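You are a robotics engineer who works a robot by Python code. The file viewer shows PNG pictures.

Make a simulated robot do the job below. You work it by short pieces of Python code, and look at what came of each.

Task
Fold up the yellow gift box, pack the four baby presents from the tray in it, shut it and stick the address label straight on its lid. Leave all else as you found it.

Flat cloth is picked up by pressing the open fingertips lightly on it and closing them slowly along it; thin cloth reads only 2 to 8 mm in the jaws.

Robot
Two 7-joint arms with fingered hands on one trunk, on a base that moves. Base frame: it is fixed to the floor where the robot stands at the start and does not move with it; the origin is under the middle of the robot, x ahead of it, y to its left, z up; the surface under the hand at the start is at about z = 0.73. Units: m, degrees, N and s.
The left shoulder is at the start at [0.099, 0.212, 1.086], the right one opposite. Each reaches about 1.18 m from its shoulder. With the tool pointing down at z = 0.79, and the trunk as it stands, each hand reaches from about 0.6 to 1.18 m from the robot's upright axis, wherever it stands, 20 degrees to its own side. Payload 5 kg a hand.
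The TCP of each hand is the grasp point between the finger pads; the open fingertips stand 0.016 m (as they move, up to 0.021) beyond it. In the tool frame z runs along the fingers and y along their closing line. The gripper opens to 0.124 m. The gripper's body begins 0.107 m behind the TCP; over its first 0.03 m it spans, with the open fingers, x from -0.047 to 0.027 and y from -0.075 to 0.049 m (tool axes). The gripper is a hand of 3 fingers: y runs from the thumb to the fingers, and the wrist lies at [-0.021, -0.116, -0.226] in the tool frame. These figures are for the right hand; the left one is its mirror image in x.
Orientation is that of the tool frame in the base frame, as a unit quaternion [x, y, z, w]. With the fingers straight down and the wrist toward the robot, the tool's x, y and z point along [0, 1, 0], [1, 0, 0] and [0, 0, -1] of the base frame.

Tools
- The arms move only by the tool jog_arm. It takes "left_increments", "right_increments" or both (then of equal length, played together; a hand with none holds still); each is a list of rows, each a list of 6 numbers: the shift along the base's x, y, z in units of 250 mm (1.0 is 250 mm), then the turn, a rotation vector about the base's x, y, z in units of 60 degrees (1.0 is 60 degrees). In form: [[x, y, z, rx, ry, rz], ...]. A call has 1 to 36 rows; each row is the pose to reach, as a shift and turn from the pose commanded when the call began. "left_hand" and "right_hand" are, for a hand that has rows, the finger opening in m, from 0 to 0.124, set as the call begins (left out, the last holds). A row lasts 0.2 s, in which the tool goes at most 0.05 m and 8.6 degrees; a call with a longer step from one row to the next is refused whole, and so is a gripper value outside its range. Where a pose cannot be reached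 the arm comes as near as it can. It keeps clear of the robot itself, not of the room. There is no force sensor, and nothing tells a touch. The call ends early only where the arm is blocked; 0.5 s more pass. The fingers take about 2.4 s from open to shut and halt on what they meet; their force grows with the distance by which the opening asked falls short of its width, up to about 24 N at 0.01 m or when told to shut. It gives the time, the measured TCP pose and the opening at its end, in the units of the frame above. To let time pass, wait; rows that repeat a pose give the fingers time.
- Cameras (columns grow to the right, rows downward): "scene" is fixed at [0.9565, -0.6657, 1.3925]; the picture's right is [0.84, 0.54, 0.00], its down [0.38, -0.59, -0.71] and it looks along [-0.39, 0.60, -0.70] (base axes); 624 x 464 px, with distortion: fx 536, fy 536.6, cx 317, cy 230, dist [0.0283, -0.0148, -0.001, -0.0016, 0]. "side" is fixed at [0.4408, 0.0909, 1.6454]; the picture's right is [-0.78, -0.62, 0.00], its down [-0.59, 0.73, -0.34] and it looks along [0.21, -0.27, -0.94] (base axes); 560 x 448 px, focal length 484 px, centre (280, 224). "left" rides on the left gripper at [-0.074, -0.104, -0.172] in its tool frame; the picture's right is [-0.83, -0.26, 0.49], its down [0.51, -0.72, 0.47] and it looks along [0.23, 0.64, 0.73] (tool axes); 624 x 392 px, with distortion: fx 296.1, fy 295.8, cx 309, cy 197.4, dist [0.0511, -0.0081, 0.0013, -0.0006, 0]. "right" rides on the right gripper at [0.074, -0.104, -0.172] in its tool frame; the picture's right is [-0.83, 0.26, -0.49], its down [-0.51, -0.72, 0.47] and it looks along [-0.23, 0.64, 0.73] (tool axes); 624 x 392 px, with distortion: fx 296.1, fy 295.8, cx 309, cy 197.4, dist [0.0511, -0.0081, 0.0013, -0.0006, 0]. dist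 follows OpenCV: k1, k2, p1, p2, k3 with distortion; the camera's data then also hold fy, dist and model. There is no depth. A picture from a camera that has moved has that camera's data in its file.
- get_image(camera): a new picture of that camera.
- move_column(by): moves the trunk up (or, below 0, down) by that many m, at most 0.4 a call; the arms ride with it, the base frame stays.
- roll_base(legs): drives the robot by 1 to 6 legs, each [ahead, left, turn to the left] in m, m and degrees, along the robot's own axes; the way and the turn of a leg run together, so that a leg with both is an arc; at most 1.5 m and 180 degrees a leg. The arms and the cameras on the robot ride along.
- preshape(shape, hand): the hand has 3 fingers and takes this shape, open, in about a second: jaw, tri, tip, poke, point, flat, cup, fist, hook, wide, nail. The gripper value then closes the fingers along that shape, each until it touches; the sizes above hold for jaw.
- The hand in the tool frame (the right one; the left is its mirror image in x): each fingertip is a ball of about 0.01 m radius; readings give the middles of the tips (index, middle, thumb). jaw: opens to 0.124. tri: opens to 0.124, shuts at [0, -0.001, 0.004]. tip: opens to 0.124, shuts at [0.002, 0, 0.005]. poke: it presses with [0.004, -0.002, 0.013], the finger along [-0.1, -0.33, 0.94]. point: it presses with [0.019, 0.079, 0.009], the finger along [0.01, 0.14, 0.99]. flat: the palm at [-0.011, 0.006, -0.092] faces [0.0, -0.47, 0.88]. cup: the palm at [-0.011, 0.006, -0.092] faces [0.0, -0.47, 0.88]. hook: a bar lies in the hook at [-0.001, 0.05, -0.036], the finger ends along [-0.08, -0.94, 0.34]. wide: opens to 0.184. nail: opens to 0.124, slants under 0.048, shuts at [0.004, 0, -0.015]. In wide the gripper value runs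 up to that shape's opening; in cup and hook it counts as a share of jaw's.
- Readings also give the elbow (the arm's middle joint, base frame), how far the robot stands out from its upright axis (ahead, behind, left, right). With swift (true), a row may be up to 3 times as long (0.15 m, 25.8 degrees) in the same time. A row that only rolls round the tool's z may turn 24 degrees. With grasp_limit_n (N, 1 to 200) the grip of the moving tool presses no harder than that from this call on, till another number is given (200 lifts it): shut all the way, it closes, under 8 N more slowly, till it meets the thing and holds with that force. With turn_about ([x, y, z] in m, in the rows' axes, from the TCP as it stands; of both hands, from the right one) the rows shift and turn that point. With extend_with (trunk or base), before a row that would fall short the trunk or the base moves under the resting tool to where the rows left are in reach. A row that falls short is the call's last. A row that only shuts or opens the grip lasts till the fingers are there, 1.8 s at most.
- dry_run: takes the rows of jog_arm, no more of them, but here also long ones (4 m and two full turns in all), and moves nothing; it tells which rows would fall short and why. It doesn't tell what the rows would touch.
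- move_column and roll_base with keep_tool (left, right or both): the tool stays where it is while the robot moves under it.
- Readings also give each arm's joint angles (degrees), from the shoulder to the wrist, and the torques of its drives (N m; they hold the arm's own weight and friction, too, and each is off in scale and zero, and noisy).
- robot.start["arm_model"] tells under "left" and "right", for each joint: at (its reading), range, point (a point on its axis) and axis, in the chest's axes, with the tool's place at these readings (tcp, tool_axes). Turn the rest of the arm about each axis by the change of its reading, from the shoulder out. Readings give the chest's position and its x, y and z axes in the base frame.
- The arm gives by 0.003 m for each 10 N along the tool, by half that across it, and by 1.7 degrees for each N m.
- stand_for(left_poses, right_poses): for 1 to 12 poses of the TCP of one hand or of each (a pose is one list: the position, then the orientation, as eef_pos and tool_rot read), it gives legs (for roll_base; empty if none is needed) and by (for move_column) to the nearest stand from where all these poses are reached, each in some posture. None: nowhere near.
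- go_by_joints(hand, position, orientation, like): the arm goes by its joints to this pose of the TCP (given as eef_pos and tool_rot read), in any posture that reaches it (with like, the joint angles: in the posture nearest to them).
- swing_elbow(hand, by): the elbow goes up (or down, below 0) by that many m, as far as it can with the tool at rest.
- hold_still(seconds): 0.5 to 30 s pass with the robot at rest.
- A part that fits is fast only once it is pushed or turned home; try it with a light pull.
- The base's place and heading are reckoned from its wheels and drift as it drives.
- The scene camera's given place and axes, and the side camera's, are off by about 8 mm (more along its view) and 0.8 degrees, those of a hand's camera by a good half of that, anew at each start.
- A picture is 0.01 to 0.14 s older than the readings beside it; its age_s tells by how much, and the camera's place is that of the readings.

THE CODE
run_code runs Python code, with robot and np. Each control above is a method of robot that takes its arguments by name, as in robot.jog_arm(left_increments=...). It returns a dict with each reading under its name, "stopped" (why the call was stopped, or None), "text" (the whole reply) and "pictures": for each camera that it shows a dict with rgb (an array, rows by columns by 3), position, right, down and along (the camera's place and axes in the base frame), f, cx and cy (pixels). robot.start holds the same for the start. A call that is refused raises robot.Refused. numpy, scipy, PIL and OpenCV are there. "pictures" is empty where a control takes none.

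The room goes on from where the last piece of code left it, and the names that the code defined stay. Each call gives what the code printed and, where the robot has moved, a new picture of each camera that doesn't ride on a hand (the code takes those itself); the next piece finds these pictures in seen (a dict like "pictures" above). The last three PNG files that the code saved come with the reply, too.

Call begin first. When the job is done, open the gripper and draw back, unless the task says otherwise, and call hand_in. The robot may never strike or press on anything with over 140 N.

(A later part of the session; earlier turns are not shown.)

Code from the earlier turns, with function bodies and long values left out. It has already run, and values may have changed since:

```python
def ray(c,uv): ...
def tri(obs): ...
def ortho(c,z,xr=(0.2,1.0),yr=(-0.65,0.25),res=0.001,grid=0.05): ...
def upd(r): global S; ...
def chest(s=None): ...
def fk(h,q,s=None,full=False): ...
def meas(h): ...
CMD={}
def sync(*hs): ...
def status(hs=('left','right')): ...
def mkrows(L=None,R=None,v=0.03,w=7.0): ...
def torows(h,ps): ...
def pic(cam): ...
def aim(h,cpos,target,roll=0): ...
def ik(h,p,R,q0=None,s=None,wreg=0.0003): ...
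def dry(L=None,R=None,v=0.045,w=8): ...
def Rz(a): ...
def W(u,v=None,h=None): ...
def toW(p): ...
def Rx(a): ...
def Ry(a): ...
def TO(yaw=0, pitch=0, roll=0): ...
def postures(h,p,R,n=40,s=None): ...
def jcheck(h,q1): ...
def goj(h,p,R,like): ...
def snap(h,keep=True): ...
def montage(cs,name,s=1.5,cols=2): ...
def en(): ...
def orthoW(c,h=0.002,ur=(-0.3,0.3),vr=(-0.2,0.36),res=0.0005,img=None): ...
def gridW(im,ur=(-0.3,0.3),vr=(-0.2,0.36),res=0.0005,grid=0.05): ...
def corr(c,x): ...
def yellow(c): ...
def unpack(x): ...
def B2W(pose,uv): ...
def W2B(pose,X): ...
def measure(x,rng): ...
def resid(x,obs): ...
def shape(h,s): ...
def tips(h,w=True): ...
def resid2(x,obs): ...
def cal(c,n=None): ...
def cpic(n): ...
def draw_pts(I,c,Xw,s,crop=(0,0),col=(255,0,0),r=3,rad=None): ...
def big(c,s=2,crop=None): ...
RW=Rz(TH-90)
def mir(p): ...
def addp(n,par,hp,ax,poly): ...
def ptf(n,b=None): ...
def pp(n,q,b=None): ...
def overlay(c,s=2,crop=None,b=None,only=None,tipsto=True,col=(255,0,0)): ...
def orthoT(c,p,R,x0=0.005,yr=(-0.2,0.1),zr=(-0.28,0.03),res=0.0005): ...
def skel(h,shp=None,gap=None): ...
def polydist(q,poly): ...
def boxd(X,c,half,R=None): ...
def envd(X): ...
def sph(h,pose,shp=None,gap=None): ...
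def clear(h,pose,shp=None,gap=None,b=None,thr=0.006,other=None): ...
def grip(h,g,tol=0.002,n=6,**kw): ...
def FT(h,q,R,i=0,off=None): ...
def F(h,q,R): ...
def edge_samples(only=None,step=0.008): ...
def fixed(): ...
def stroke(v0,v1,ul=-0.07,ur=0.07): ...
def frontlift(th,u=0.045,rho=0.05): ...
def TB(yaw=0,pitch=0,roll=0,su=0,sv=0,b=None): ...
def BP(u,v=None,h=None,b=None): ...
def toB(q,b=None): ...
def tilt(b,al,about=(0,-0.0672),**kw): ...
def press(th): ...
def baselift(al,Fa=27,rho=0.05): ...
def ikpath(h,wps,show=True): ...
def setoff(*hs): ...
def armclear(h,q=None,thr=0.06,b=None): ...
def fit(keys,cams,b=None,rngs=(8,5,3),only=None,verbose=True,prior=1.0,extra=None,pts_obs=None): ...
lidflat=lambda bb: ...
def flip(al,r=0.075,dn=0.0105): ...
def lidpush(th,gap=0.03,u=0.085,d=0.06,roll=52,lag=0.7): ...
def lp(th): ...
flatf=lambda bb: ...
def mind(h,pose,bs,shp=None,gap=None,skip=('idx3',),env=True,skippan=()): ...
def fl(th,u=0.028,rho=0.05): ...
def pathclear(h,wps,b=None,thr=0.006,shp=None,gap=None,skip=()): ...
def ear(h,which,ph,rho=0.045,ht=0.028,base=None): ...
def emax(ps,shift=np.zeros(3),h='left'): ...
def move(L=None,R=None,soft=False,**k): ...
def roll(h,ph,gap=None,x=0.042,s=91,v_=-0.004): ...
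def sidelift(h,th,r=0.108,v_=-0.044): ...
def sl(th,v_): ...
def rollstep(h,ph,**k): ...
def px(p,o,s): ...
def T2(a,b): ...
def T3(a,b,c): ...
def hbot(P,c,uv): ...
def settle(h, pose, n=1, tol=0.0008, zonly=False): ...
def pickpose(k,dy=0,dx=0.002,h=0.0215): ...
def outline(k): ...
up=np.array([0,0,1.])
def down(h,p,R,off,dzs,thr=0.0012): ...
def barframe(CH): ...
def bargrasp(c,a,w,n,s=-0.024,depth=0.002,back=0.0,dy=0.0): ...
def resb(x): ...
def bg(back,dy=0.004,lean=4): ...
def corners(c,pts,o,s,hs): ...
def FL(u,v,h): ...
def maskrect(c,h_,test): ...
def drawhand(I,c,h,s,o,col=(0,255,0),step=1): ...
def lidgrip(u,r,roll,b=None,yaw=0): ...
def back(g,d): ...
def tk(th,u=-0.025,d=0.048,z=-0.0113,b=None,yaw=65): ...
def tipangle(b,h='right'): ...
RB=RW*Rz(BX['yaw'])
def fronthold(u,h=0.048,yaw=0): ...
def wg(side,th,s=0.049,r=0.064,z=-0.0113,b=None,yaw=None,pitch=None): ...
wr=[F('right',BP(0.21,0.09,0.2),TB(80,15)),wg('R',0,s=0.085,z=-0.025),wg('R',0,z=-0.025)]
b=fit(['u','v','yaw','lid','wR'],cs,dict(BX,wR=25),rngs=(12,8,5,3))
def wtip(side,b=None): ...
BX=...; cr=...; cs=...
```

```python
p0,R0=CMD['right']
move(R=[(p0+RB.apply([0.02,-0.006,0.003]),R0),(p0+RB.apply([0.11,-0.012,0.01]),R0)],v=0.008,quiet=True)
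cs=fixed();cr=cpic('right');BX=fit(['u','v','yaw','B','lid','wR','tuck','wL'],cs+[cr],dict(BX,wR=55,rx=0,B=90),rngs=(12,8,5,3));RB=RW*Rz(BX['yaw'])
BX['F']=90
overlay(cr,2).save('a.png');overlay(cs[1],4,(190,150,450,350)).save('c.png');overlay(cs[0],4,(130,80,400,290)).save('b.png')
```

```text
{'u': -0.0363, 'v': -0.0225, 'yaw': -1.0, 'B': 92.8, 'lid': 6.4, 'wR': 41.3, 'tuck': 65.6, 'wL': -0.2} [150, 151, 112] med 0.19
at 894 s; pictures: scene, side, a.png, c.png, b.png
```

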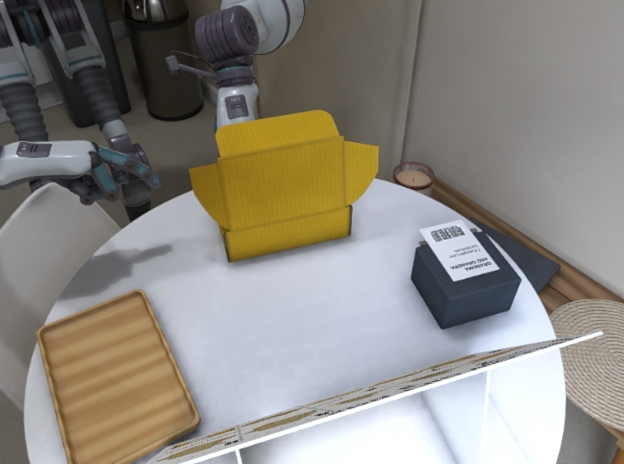

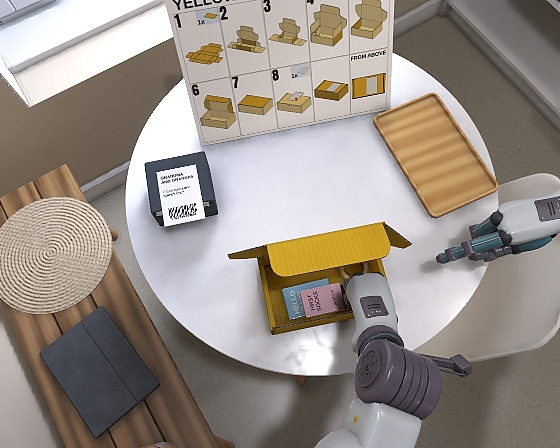

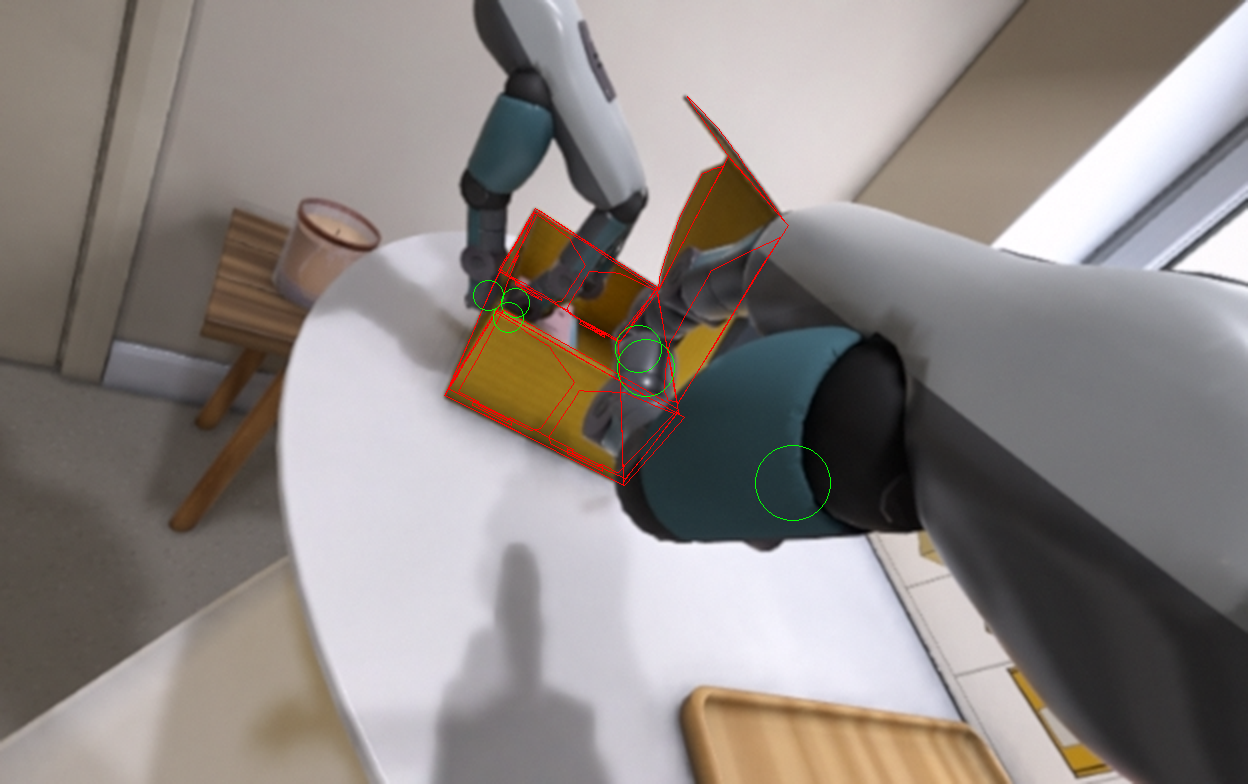

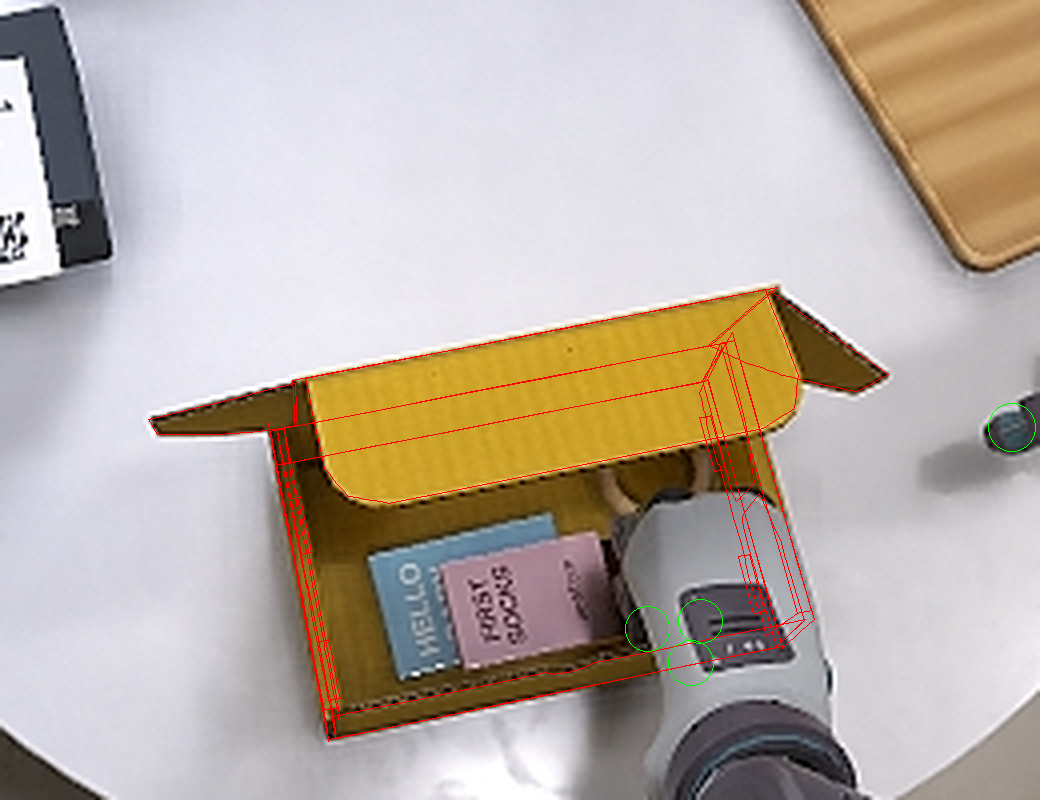

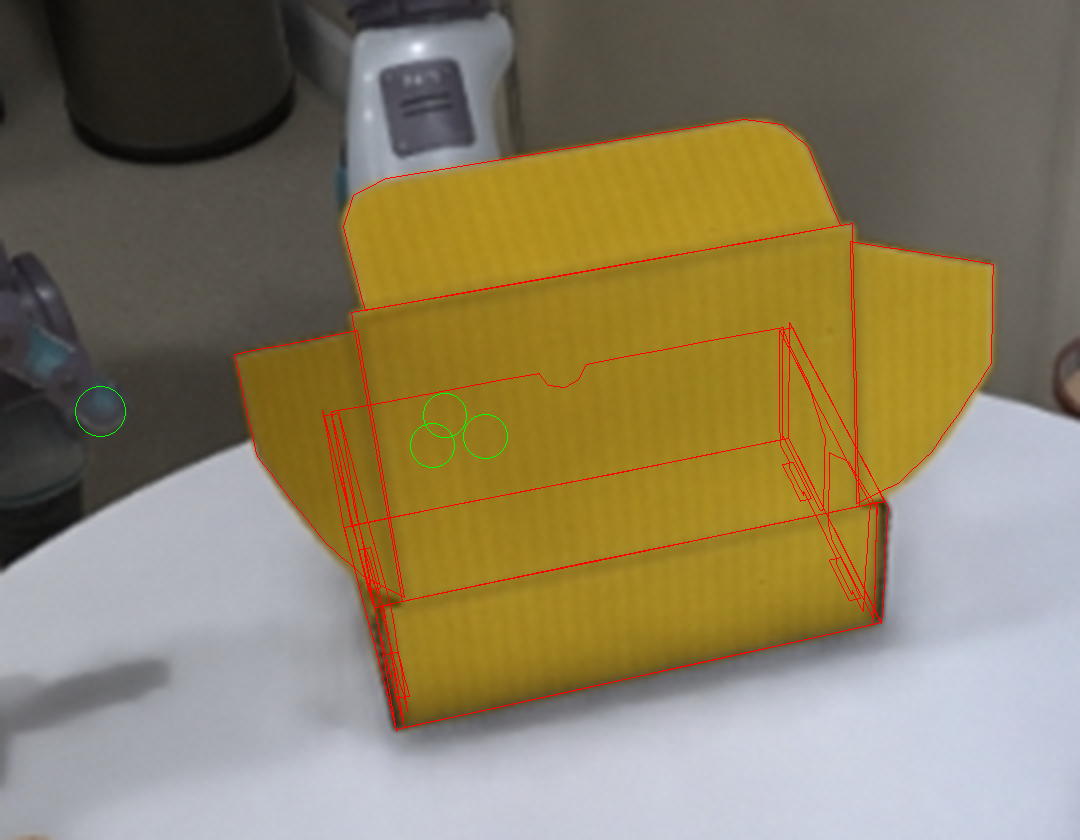

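```python
Bw=dict(BX)
wr=[wg('R',30,s=0.075,r=0.07,z=-0.035,b=Bw),wg('R',41,s=0.044,r=0.068,z=-0.022,b=Bw)]
print(pathclear('right',wr,thr=0.012))
move(R=[(CMD['right'][0]+RB.apply([0,0.05,0]),CMD['right'][1])]+wr,v=0.01,quiet=True)
t0=41
for t1,dl in((70,5),(90,3),(108,0)):
    move(R=[wg('R',t,s=0.044,r=0.068,b=dict(Bw,lid=Bw['lid']+dl*(k+1)/5)) for k,t in enumerate(np.linspace(t0+4,t1,5))],v=0.005,quiet=True);t0=t1
    cs=fixed();cr=cpic('right');BX=fit(['u','v','yaw','B','lid','wR'],cs+[cr],dict(BX,wR=t1-7),rngs=(10,6,3));print(t1,wtip('R'))
    if wtip('R')[1]>0.054: break
overlay(cr,2).save('a.png');overlay(cs[1],4,(190,150,450,350)).save('c.png');overlay(cs[0],4,(130,80,400,290)).save('b.png')
```

```text
{'wR': ('idx3', 10.7, 0.91)}
{'u': -0.0369, 'v': -0.0225, 'yaw': -1.1, 'B': 92.8, 'lid': 12.1, 'wR': 71.4} [151, 115, 119] med 0.33
70 [66.961  0.046  0.068]
{'u': -0.038, 'v': -0.023, 'yaw': 0.5, 'B': 92.2, 'lid': 11.1, 'wR': 80.1} [145, 111, 95] med 0.39
90 [88.784  0.046  0.072]
{'u': -0.0379, 'v': -0.024, 'yaw': 0.9, 'B': 91.7, 'lid': 9.6, 'wR': 118.0} [152, 102, 109] med 0.35
108 [104.343   0.044   0.073]
at 902 s; pictures: scene, side, a.png, c.png, b.png
```

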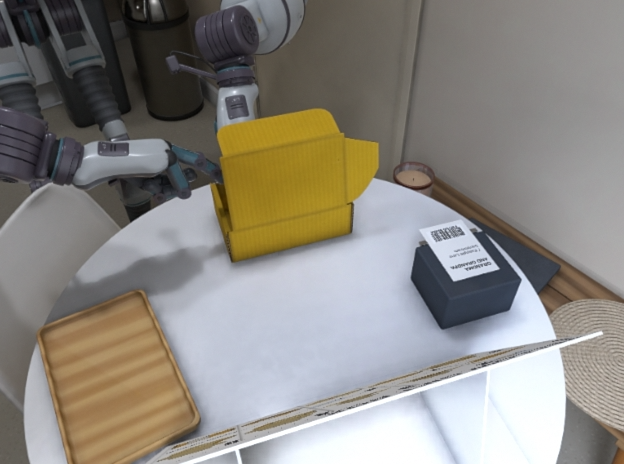

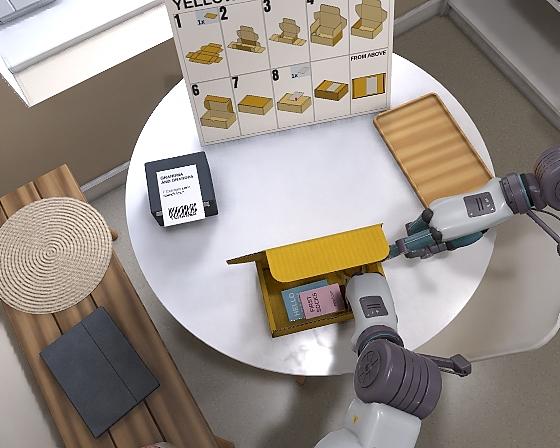

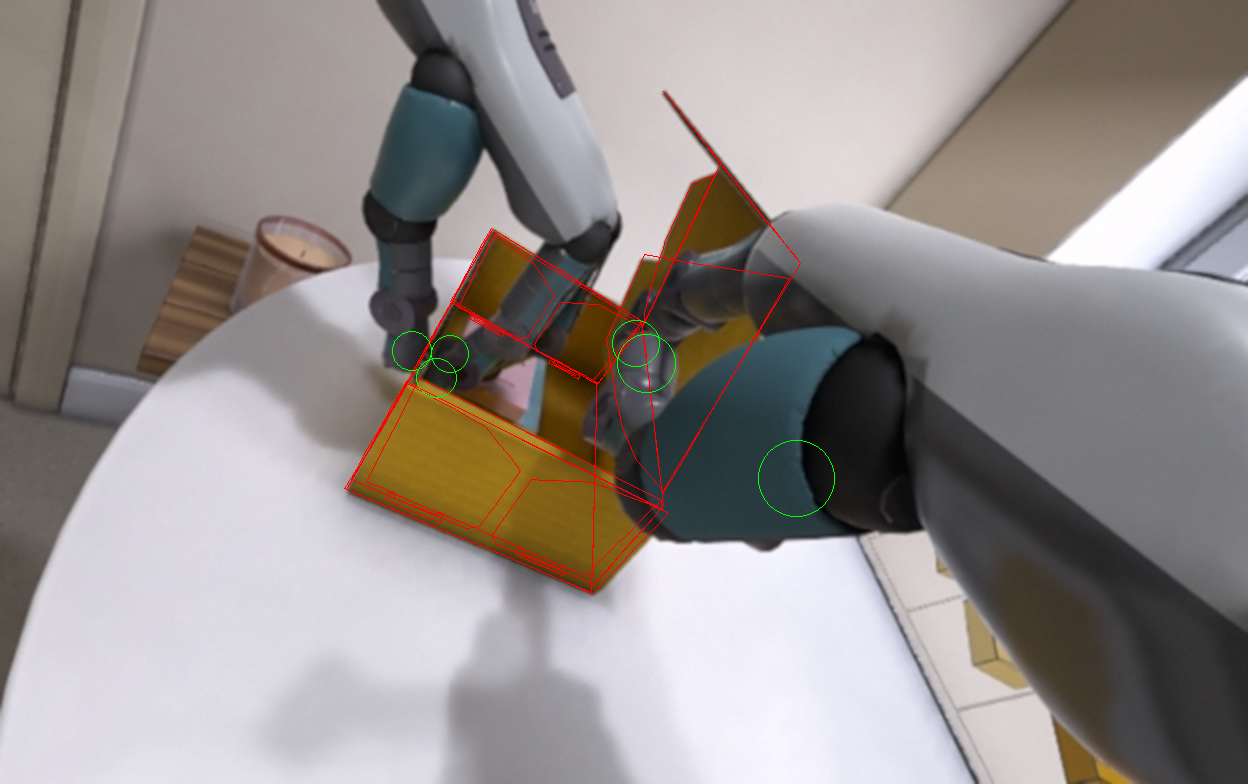

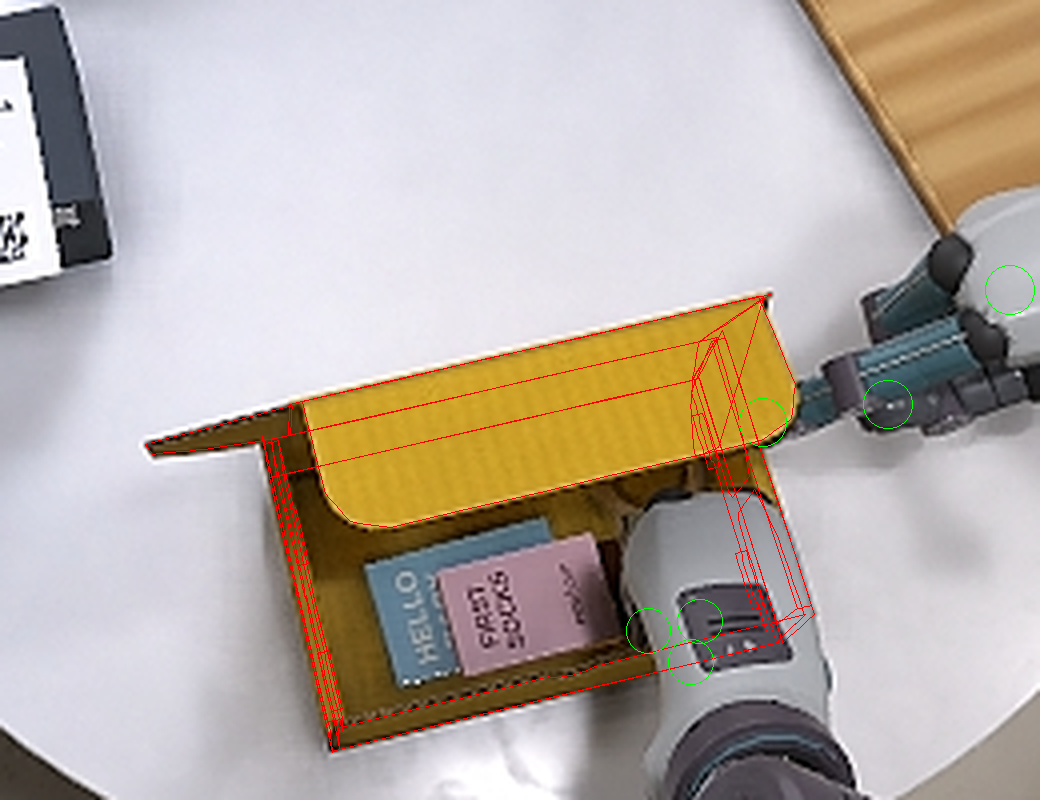

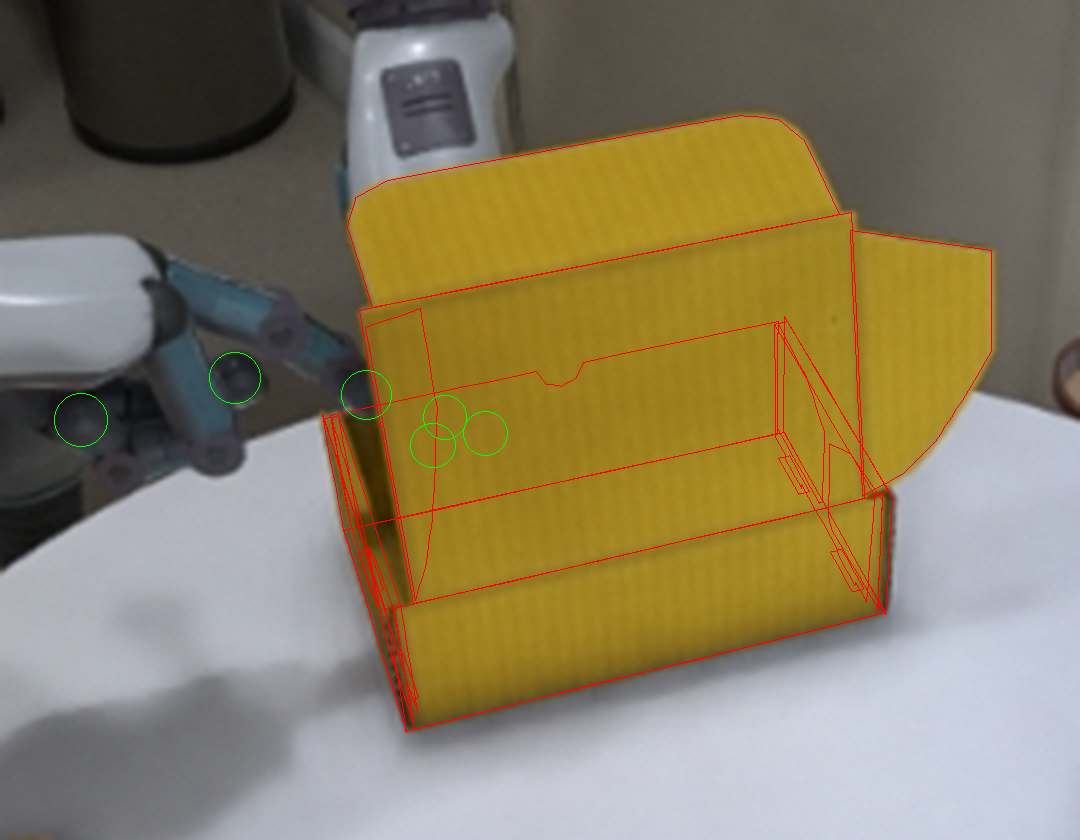

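```python
BX['wR']=104
move(R=[wg('R',111,s=0.044,r=0.072)],v=0.003,quiet=True);upd(robot.hold_still(seconds=4));print(wtip('R'))
move(R=[wg('R',t,s=0.045,r=0.072) for t in(100,90,80,70,60,50)],v=0.006,quiet=True)
p0,R0=CMD['right'];move(R=[(p0+RB.apply([0.07,0.04,0.03]),R0)],v=0.02,quiet=True)
upd(robot.hold_still(seconds=2))
cs=fixed();cr=cpic('right');BX=fit(['u','v','yaw','B','lid','wR','tuck','wL'],cs+[cr],dict(BX,wR=78),rngs=(12,8,5,3));RB=RW*Rz(BX['yaw'])
overlay(cr,2).save('a.png');overlay(cs[1],4,(190,150,450,350)).save('c.png');overlay(cs[0],4,(130,80,400,290)).save('b.png')
```

```text
[111.858   0.045   0.073]
{'u': -0.0376, 'v': -0.0233, 'yaw': 0.6, 'B': 91.1, 'lid': 7.9, 'wR': 82.2, 'tuck': 65.2, 'wL': -0.0} [157, 155, 171] med 0.26
at 914 s; pictures: scene, side, a.png, c.png, b.png
```

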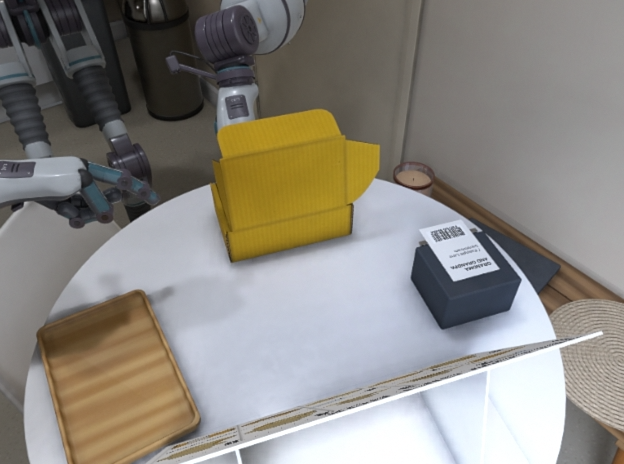

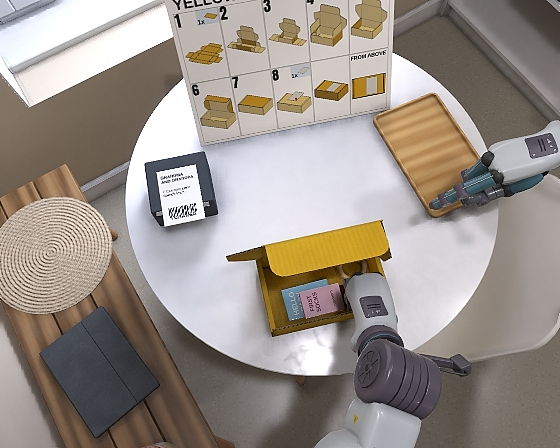

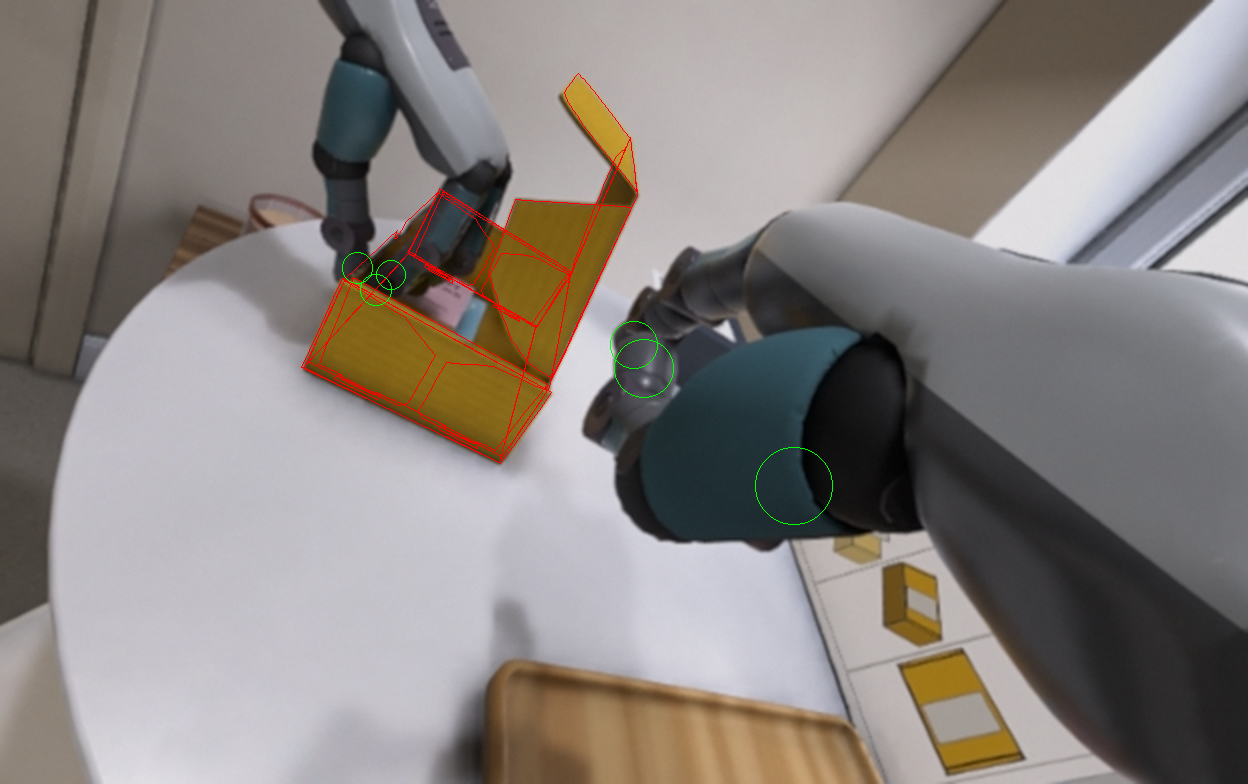

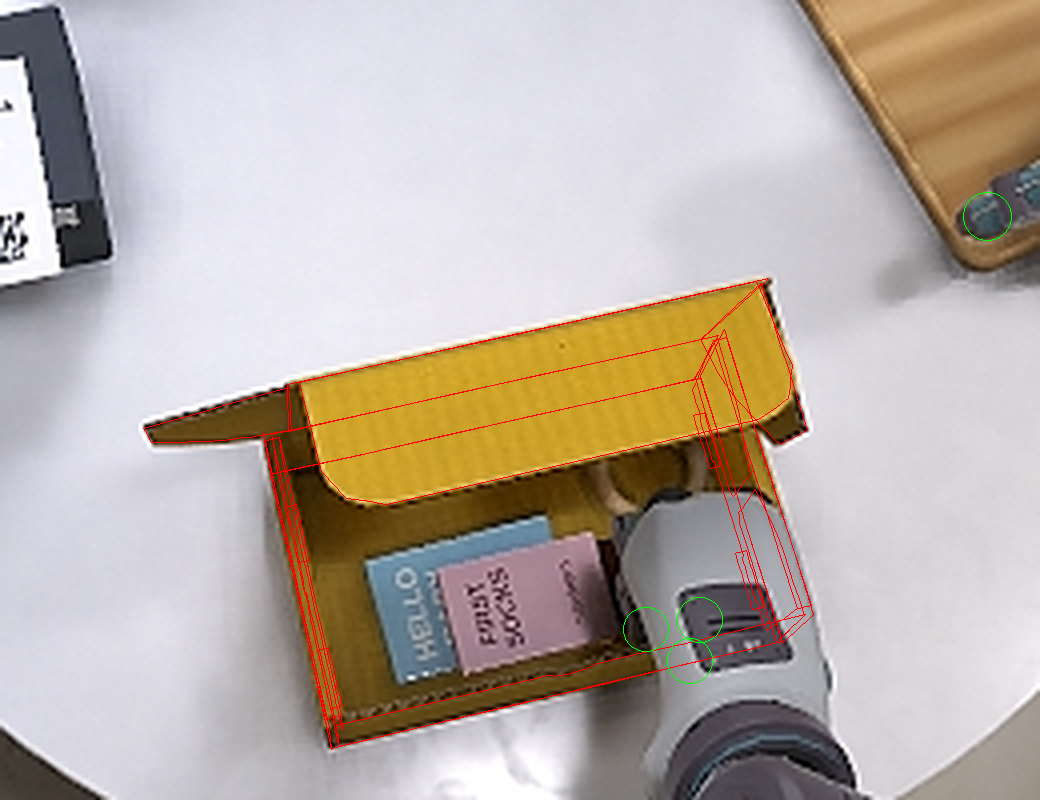

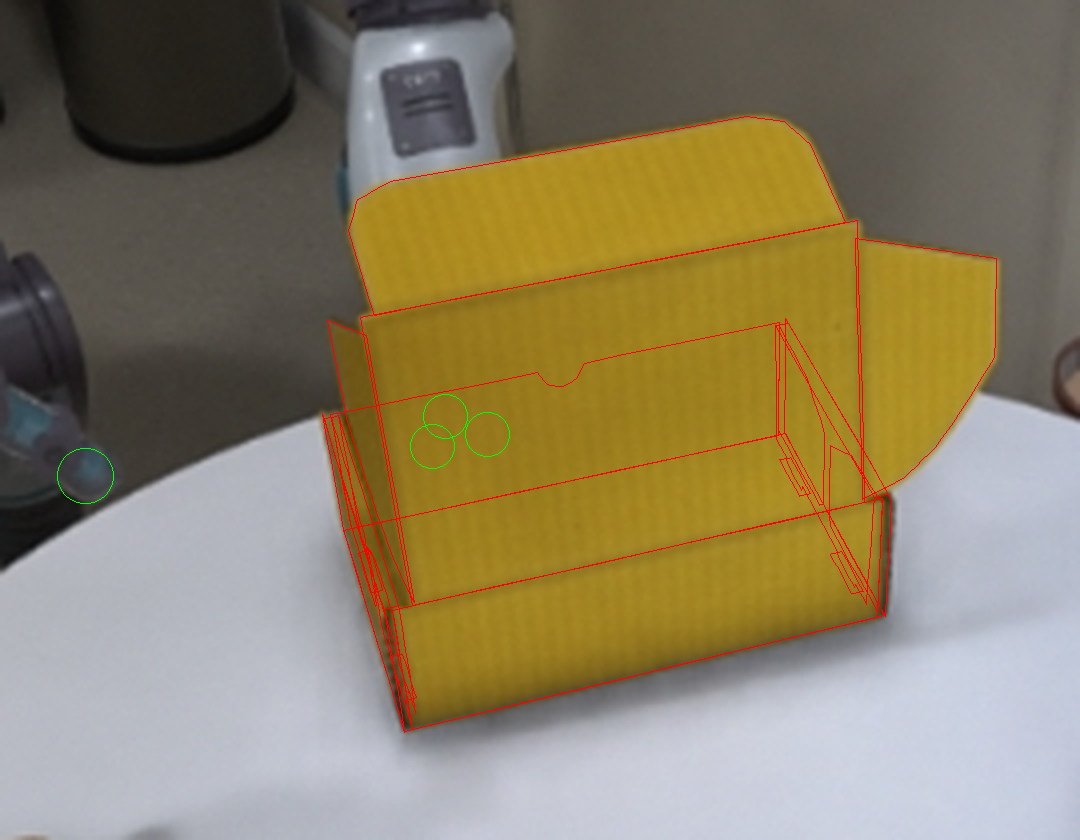

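```python
grip('left',0.022)
p0,R0=CMD['left']
move(L=[(p0+up*0.05+RB.apply([0,-0.004,0]),R0)],v=0.01,quiet=True)
move(L=[(p0+up*0.09+RB.apply([-0.06,-0.06,0]),R0),(W(BP(-0.2,-0.1,0.2)),TB(-30,10))],v=0.025,quiet=True)
move(R=[F('right',BP(0.22,-0.05,0.2),TB(50,10))],v=0.025,quiet=True)
shape('left','point');shape('right','jaw');upd(robot.hold_still(seconds=1));setoff('left')
cs=fixed();cl=cpic('left');cr=cpic('right');BX=fit(['u','v','yaw','B','lid','wR','tuck','wL'],cs,BX);BX=fit(['F'],cs+[cl,cr],BX);RB=RW*Rz(BX['yaw'])
for bb in (BX,dict(BX,yaw=12,u=-0.01,v=-0.04)):
  for yw,pt_ in((-55,15),(-65,15),(-75,20)):
    print(yw,pt_,bb['yaw'])
    ikpath('left',[wg('L',0,z=-0.025,yaw=yw,pitch=pt_,b=bb),wg('L',105,yaw=yw,pitch=pt_,b=bb)])
    print([clear('left',wg('L',t,yaw=yw,pitch=pt_,b=bb),b=dict(bb,wL=t),thr=0.008) for t in(0,15,50,105)])
```

```text
left gap 0.022 [[-0.0094, 0.0211, 0.0048], [0.0164, 0.02, 0.0055], [0.0005, -0.022, 0.0026]]
point 0.0002 [[-0.0182, 0.0836, -0.0025], [0.0145, -0.0082, -0.0673], [-0.0228, 0.0401, -0.0327]] None
jaw 0.115 [[0.0086, 0.071, 0.0038], [-0.0154, 0.0665, 0.0051], [0.002, -0.0654, 0.0041]] None
{'u': -0.0378, 'v': -0.0234, 'yaw': 0.6, 'B': 91.3, 'lid': 7.4, 'wR': 82.0, 'tuck': 64.2, 'wL': -0.3} [156, 191] med 0.25
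{'F': 92.2} [157, 214, 90, 210] med 0.47
-55 15 0.5835531510554975
   [ 82.  44. -36.  48. 104. -79. -79.] 0.0 0.0 [-0.23 -0.46  0.31] {}
   [ 68.  53. -33.  72. 108. -70. -69.] 0.0 0.0 [-0.27 -0.56  0.29] {}
[{'wL': ('idx2', -3.6)}, {'wL': ('idx2', -0.2)}, {'wL': ('idx3', -1.1)}, {'wL': ('idx3', -2.1)}]
-65 15 0.5835531510554975
   [ 92.  36. -39.  29. 102. -90. -94.] 0.0 0.0 [-0.19 -0.39  0.35] {}
   [ 74.  48. -35.  62. 108. -81. -80.] 0.0 0.0 [-0.25 -0.51  0.29] {}
[{'wL': ('idx2', -1.0)}, {'wL': ('idx3', -0.1)}, {'wL': ('idx3', -1.4)}, {'wL': ('idx3', -2.1)}]
-75 20 0.5835531510554975
   [ 100.   29.  -41.    9.  101.  -98. -110.] 19.9 3.2 [-0.15 -0.34  0.39] {}
   [ 80.  42. -36.  47. 110. -93. -93.] 0.0 0.0 [-0.22 -0.46  0.3 ] {}
[{'wL': ('idx3', 0.0)}, {'wL': ('idx3', -0.5)}, {'wL': ('idx3', -1.5)}, {'wL': ('idx3', -1.9)}]
-55 15 12
   [ 74.  50. -34.  62. 107. -75. -74.] 0.0 0.0 [-0.26 -0.52  0.3 ] {}
   [ 62.  57. -32.  82. 109. -66. -66.] 0.0 0.0 [-0.28 -0.6   0.29] {}
[{'wL': ('idx2', -0.7)}, {'wL': ('idx3', -0.2)}, {'wL': ('idx3', -1.4)}, {'wL': ('idx3', -2.1)}]
-65 15 12
   [ 81.  45. -36.  50. 106. -86. -85.] 0.0 0.0 [-0.23 -0.47  0.31] {}
   [ 68.  53. -34.  74. 110. -77. -75.] 0.0 0.0 [-0.26 -0.56  0.29] {}
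[{'wL': ('idx3', -0.0)}, {'wL': ('idx3', -0.6)}, {'wL': ('idx3', -1.6)}, {'wL': ('idx3', -2.0)}]
-75 20 12
   [  91.   36.  -38.   27.  105.  -99. -102.] 0.1 0.0 [-0.19 -0.39  0.34] {}
   [ 73.  47. -34.  61. 112. -88. -87.] 0.0 0.0 [-0.24 -0.51  0.28] {}
[{'wL': ('idx3', -0.4)}, {'wL': ('idx3', -0.8)}, {'wL': ('idx3', -1.7)}, {'wL': ('idx3', -1.7)}]
at 926 s; pictures: scene, side
```

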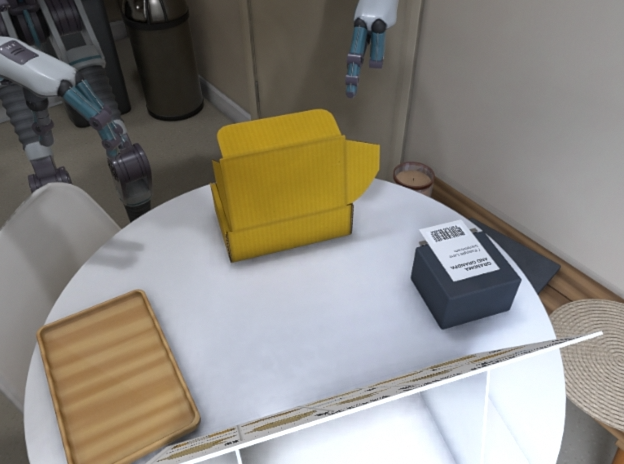

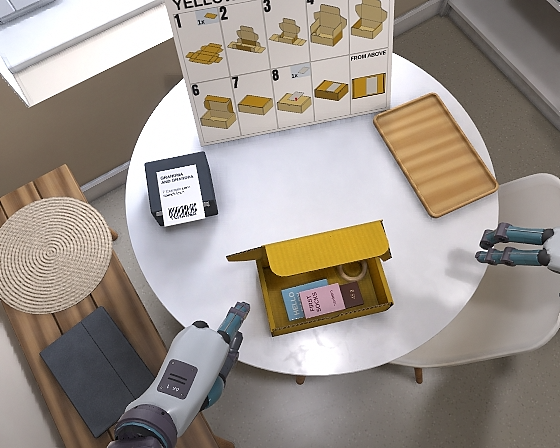

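```python
BX['F']=91
gH=(fronthold(-0.052)[0],TB(0,10,0))
wp=[(gH[0]+up*0.09+RB.apply([0.08,-0.05,0]),gH[1]),(gH[0]+up*0.05+RB.apply([0,-0.008,0]),gH[1]),gH]
print(pathclear('right',wp,gap=0.024,thr=0.02));ikpath('right',wp)
for t in(0,50,110): print(clear('left',wg('L',t,yaw=-57),b=dict(BX,wL=t),thr=0.005,other=(gH,'jaw',0.002)))
for l_ in(15,25,30): print(l_,clear('right',gH,'jaw',0.002,b=dict(BX,lid=l_,wL=60),thr=0.015))
```

```text
{'F': ('idx3', 8.2, 0.93)}
   [ 100.    2.  -92.  100.   26. -105.  103.] 0.0 0.0 [ 0.44 -0.17  0.35] {}
   [ 98.  -7. -93.  81.  25. -95. 100.] 0.0 0.0 [ 0.37 -0.2   0.34] {}
   [ 96.  -8. -95.  77.  23. -91. 101.] 0.0 0.0 [ 0.37 -0.21  0.32] {}
{'wL': ('idx2', -3.1)}
{'wL': ('idx3', -1.1)}
{'wL': ('idx3', -2.1)}
15 {'F': ('thb3', -1.2)}
25 {'F': ('thb3', -1.2), 'tuck': ('palm', 10.2)}
30 {'F': ('thb3', -1.2), 'tuck': ('palm', -3.3)}
at 926 s; pictures: none, as the robot has not moved
```

```python
wp[0]=(wp[0][0],TB(20,5))
move(R=wp[:2],rg=0.024,v=0.02,w=5,quiet=True);grip('right',0.024);move(R=wp[2:],v=0.01,quiet=True);settle('right',wp[2])
grip('right',0.0)
cs=fixed();BX=fit(['u','v','yaw','B','lid','tuck','wL','wR'],cs,BX);RB=RW*Rz(BX['yaw'])
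def wl(t,**k):
    k.setdefault('yaw',-57);return wg('L',t,**k)
w0=wl(0,s=0.052,r=0.062,z=-0.024)
wr=[F('left',BP(-0.2,0.03,0.2),TB(-45,12)),wl(0,s=0.085,r=0.075,z=-0.024,yaw=-52),w0]
print(pathclear('left',wr,thr=0.02));ikpath('left',wr)
move(L=wr[:2],v=0.02,quiet=True);move(L=wr[2:],v=0.008,quiet=True);setoff('left')
Bw=dict(BX)
move(L=[wl(t,s=0.052,r=0.06,b=dict(Bw,lid=Bw['lid']+dl)) for t,dl in ((0,0),(8,3),(16,6),(24,9),(32,11))],v=0.004,quiet=True)
cs=fixed();cl=cpic('left');BX=fit(['u','v','yaw','B','lid','wL'],cs,dict(BX,wL=25,lid=18),rngs=(12,8,5,3));print(wtip('L'))
overlay(cl,2).save('a.png');overlay(cs[1],4,(160,170,420,370)).save('c.png');overlay(cs[0],4,(170,70,440,280)).save('b.png')
```

```text
right gap 0.0237 [[0.0086, 0.0216, 0.0055], [-0.0149, 0.0211, 0.0052], [0.0002, -0.0228, 0.0033]]
right at [-0.0896 -0.0886  0.0521] target [-0.0891 -0.0902  0.0535]
right gap 0.0005 [[0.0096, 0.0067, 0.0042], [-0.0165, 0.0075, 0.004], [-0.0002, -0.0102, 0.0024]]
{'u': -0.0387, 'v': -0.0261, 'yaw': 1.4, 'B': 90.9, 'lid': 7.9, 'tuck': 64.5, 'wL': -0.0, 'wR': 81.7} [154, 181] med 0.26
{'wL': ('idx2', 10.0, 0.96)}
   [ 75.  57. -32.  68. 105. -73. -62.] 0.0 0.0 [-0.29 -0.56  0.33] {}
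   [ 82.  46. -35.  49. 104. -78. -77.] 0.0 0.0 [-0.24 -0.48  0.32] {}
   [ 82.  44. -36.  47. 104. -80. -80.] 0.0 0.0 [-0.23 -0.46  0.31] {}
{'u': -0.0422, 'v': -0.0242, 'yaw': 5.4, 'B': 91.1, 'lid': 20.3, 'wL': 24.4} [165, 139] med 0.33
[26.349  0.042  0.059]
at 945 s; pictures: scene, side, a.png, c.png, b.png
```

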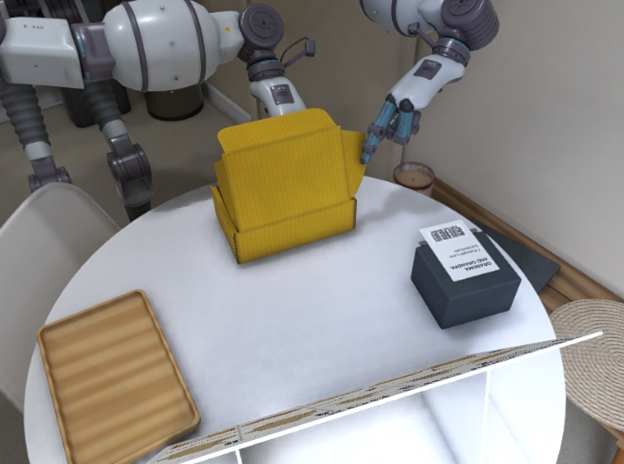

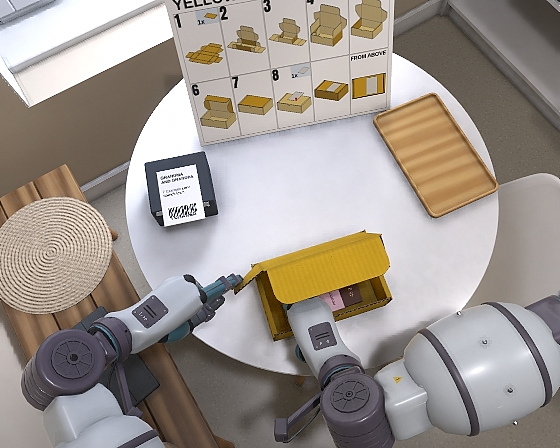

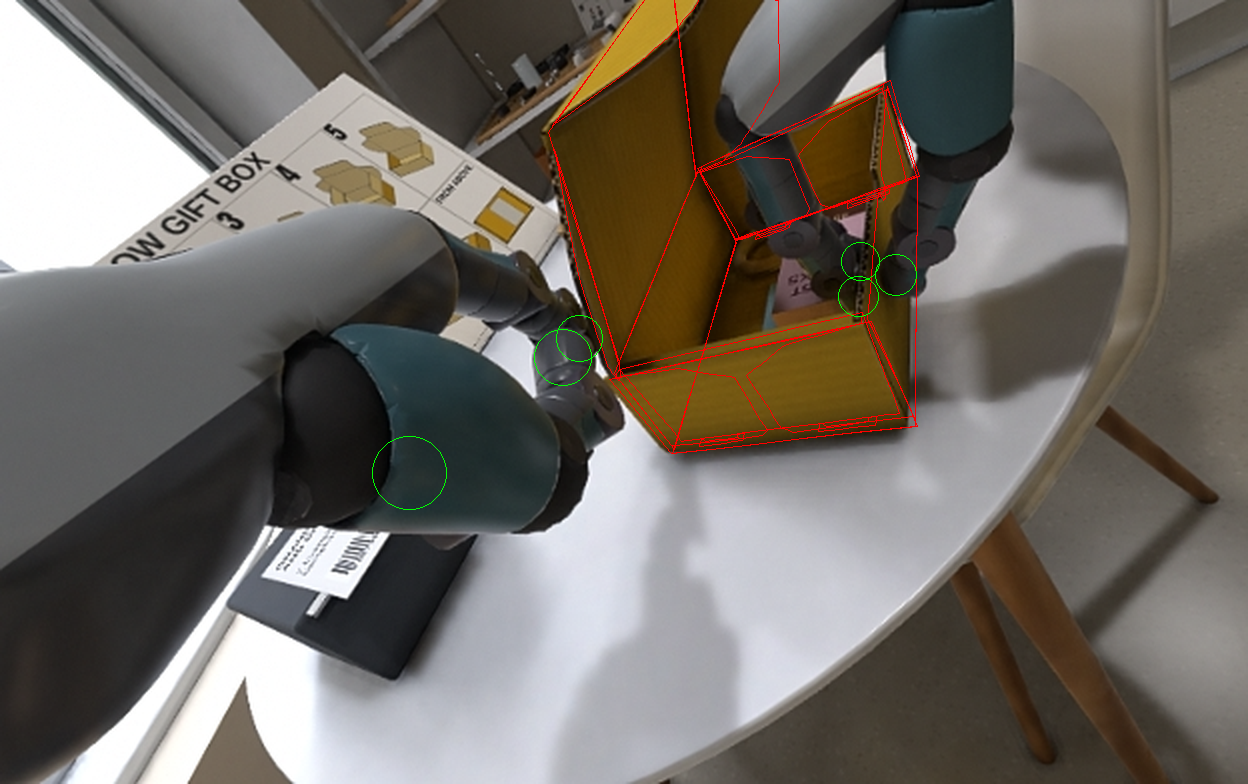

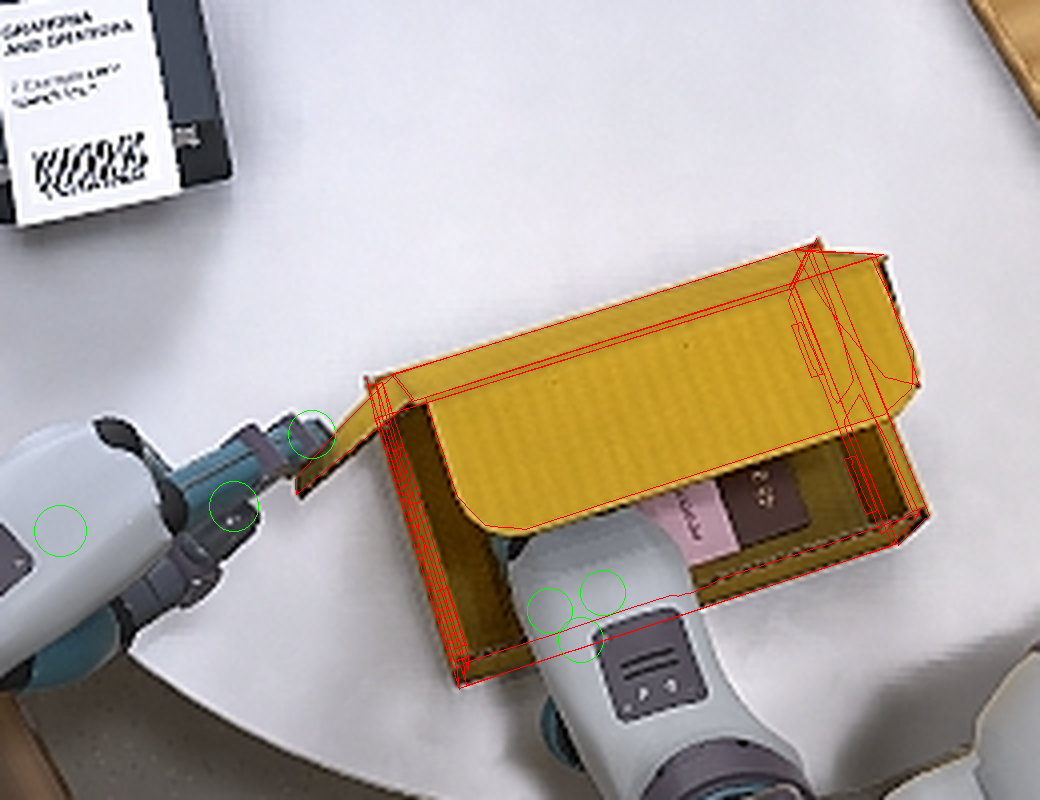

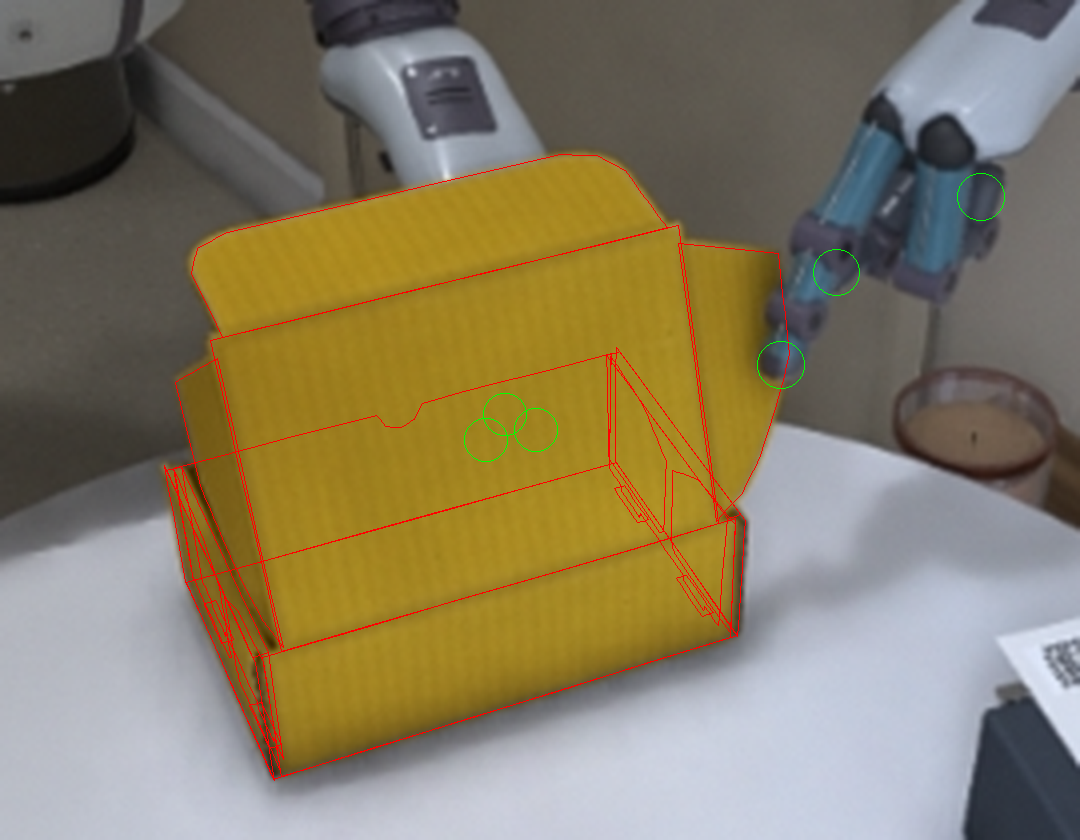

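```python
for it in range(9):
    t0=wtip('L')[0];t1=min(t0+17,109)
    s_=0.052 if t0<40 else 0.044 if t0<55 else 0.041
    r_=0.061 if t0<55 else 0.068
    move(L=[wl(t,s=s_,r=r_) for t in np.linspace(t0+6,t1,3)],v=0.004,quiet=True)
    cs=fixed();cl=cpic('left');BX['wL']=t1-4;BX=fit(['u','v','yaw','B','lid'],cs,BX,rngs=(10,6,3));BX['wL']=wtip('L')[0];print(round(t1),wtip('L'))
    if BX['lid']>28 or BX['wL']>104 or t1>=109 or wtip('L')[1]>0.056: break
overlay(cl,2).save('a.png');overlay(cs[1],4,(160,170,420,370)).save('c.png');overlay(cs[0],4,(170,70,440,280)).save('b.png')
```

```text
{'u': -0.0472, 'v': -0.0239, 'yaw': 9.2, 'B': 89.4, 'lid': 24.4} [134, 124] med 0.3
43 [35.77   0.04   0.061]
{'u': -0.0495, 'v': -0.025, 'yaw': 12.2, 'B': 86.5, 'lid': 27.0} [131, 123] med 0.4
53 [48.998  0.044  0.063]
{'u': -0.0452, 'v': -0.0221, 'yaw': 7.5, 'B': 83.2, 'lid': 22.0} [130, 142] med 0.26
66 [71.019  0.067  0.06 ]
at 952 s; pictures: scene, side, a.png, c.png, b.png
```

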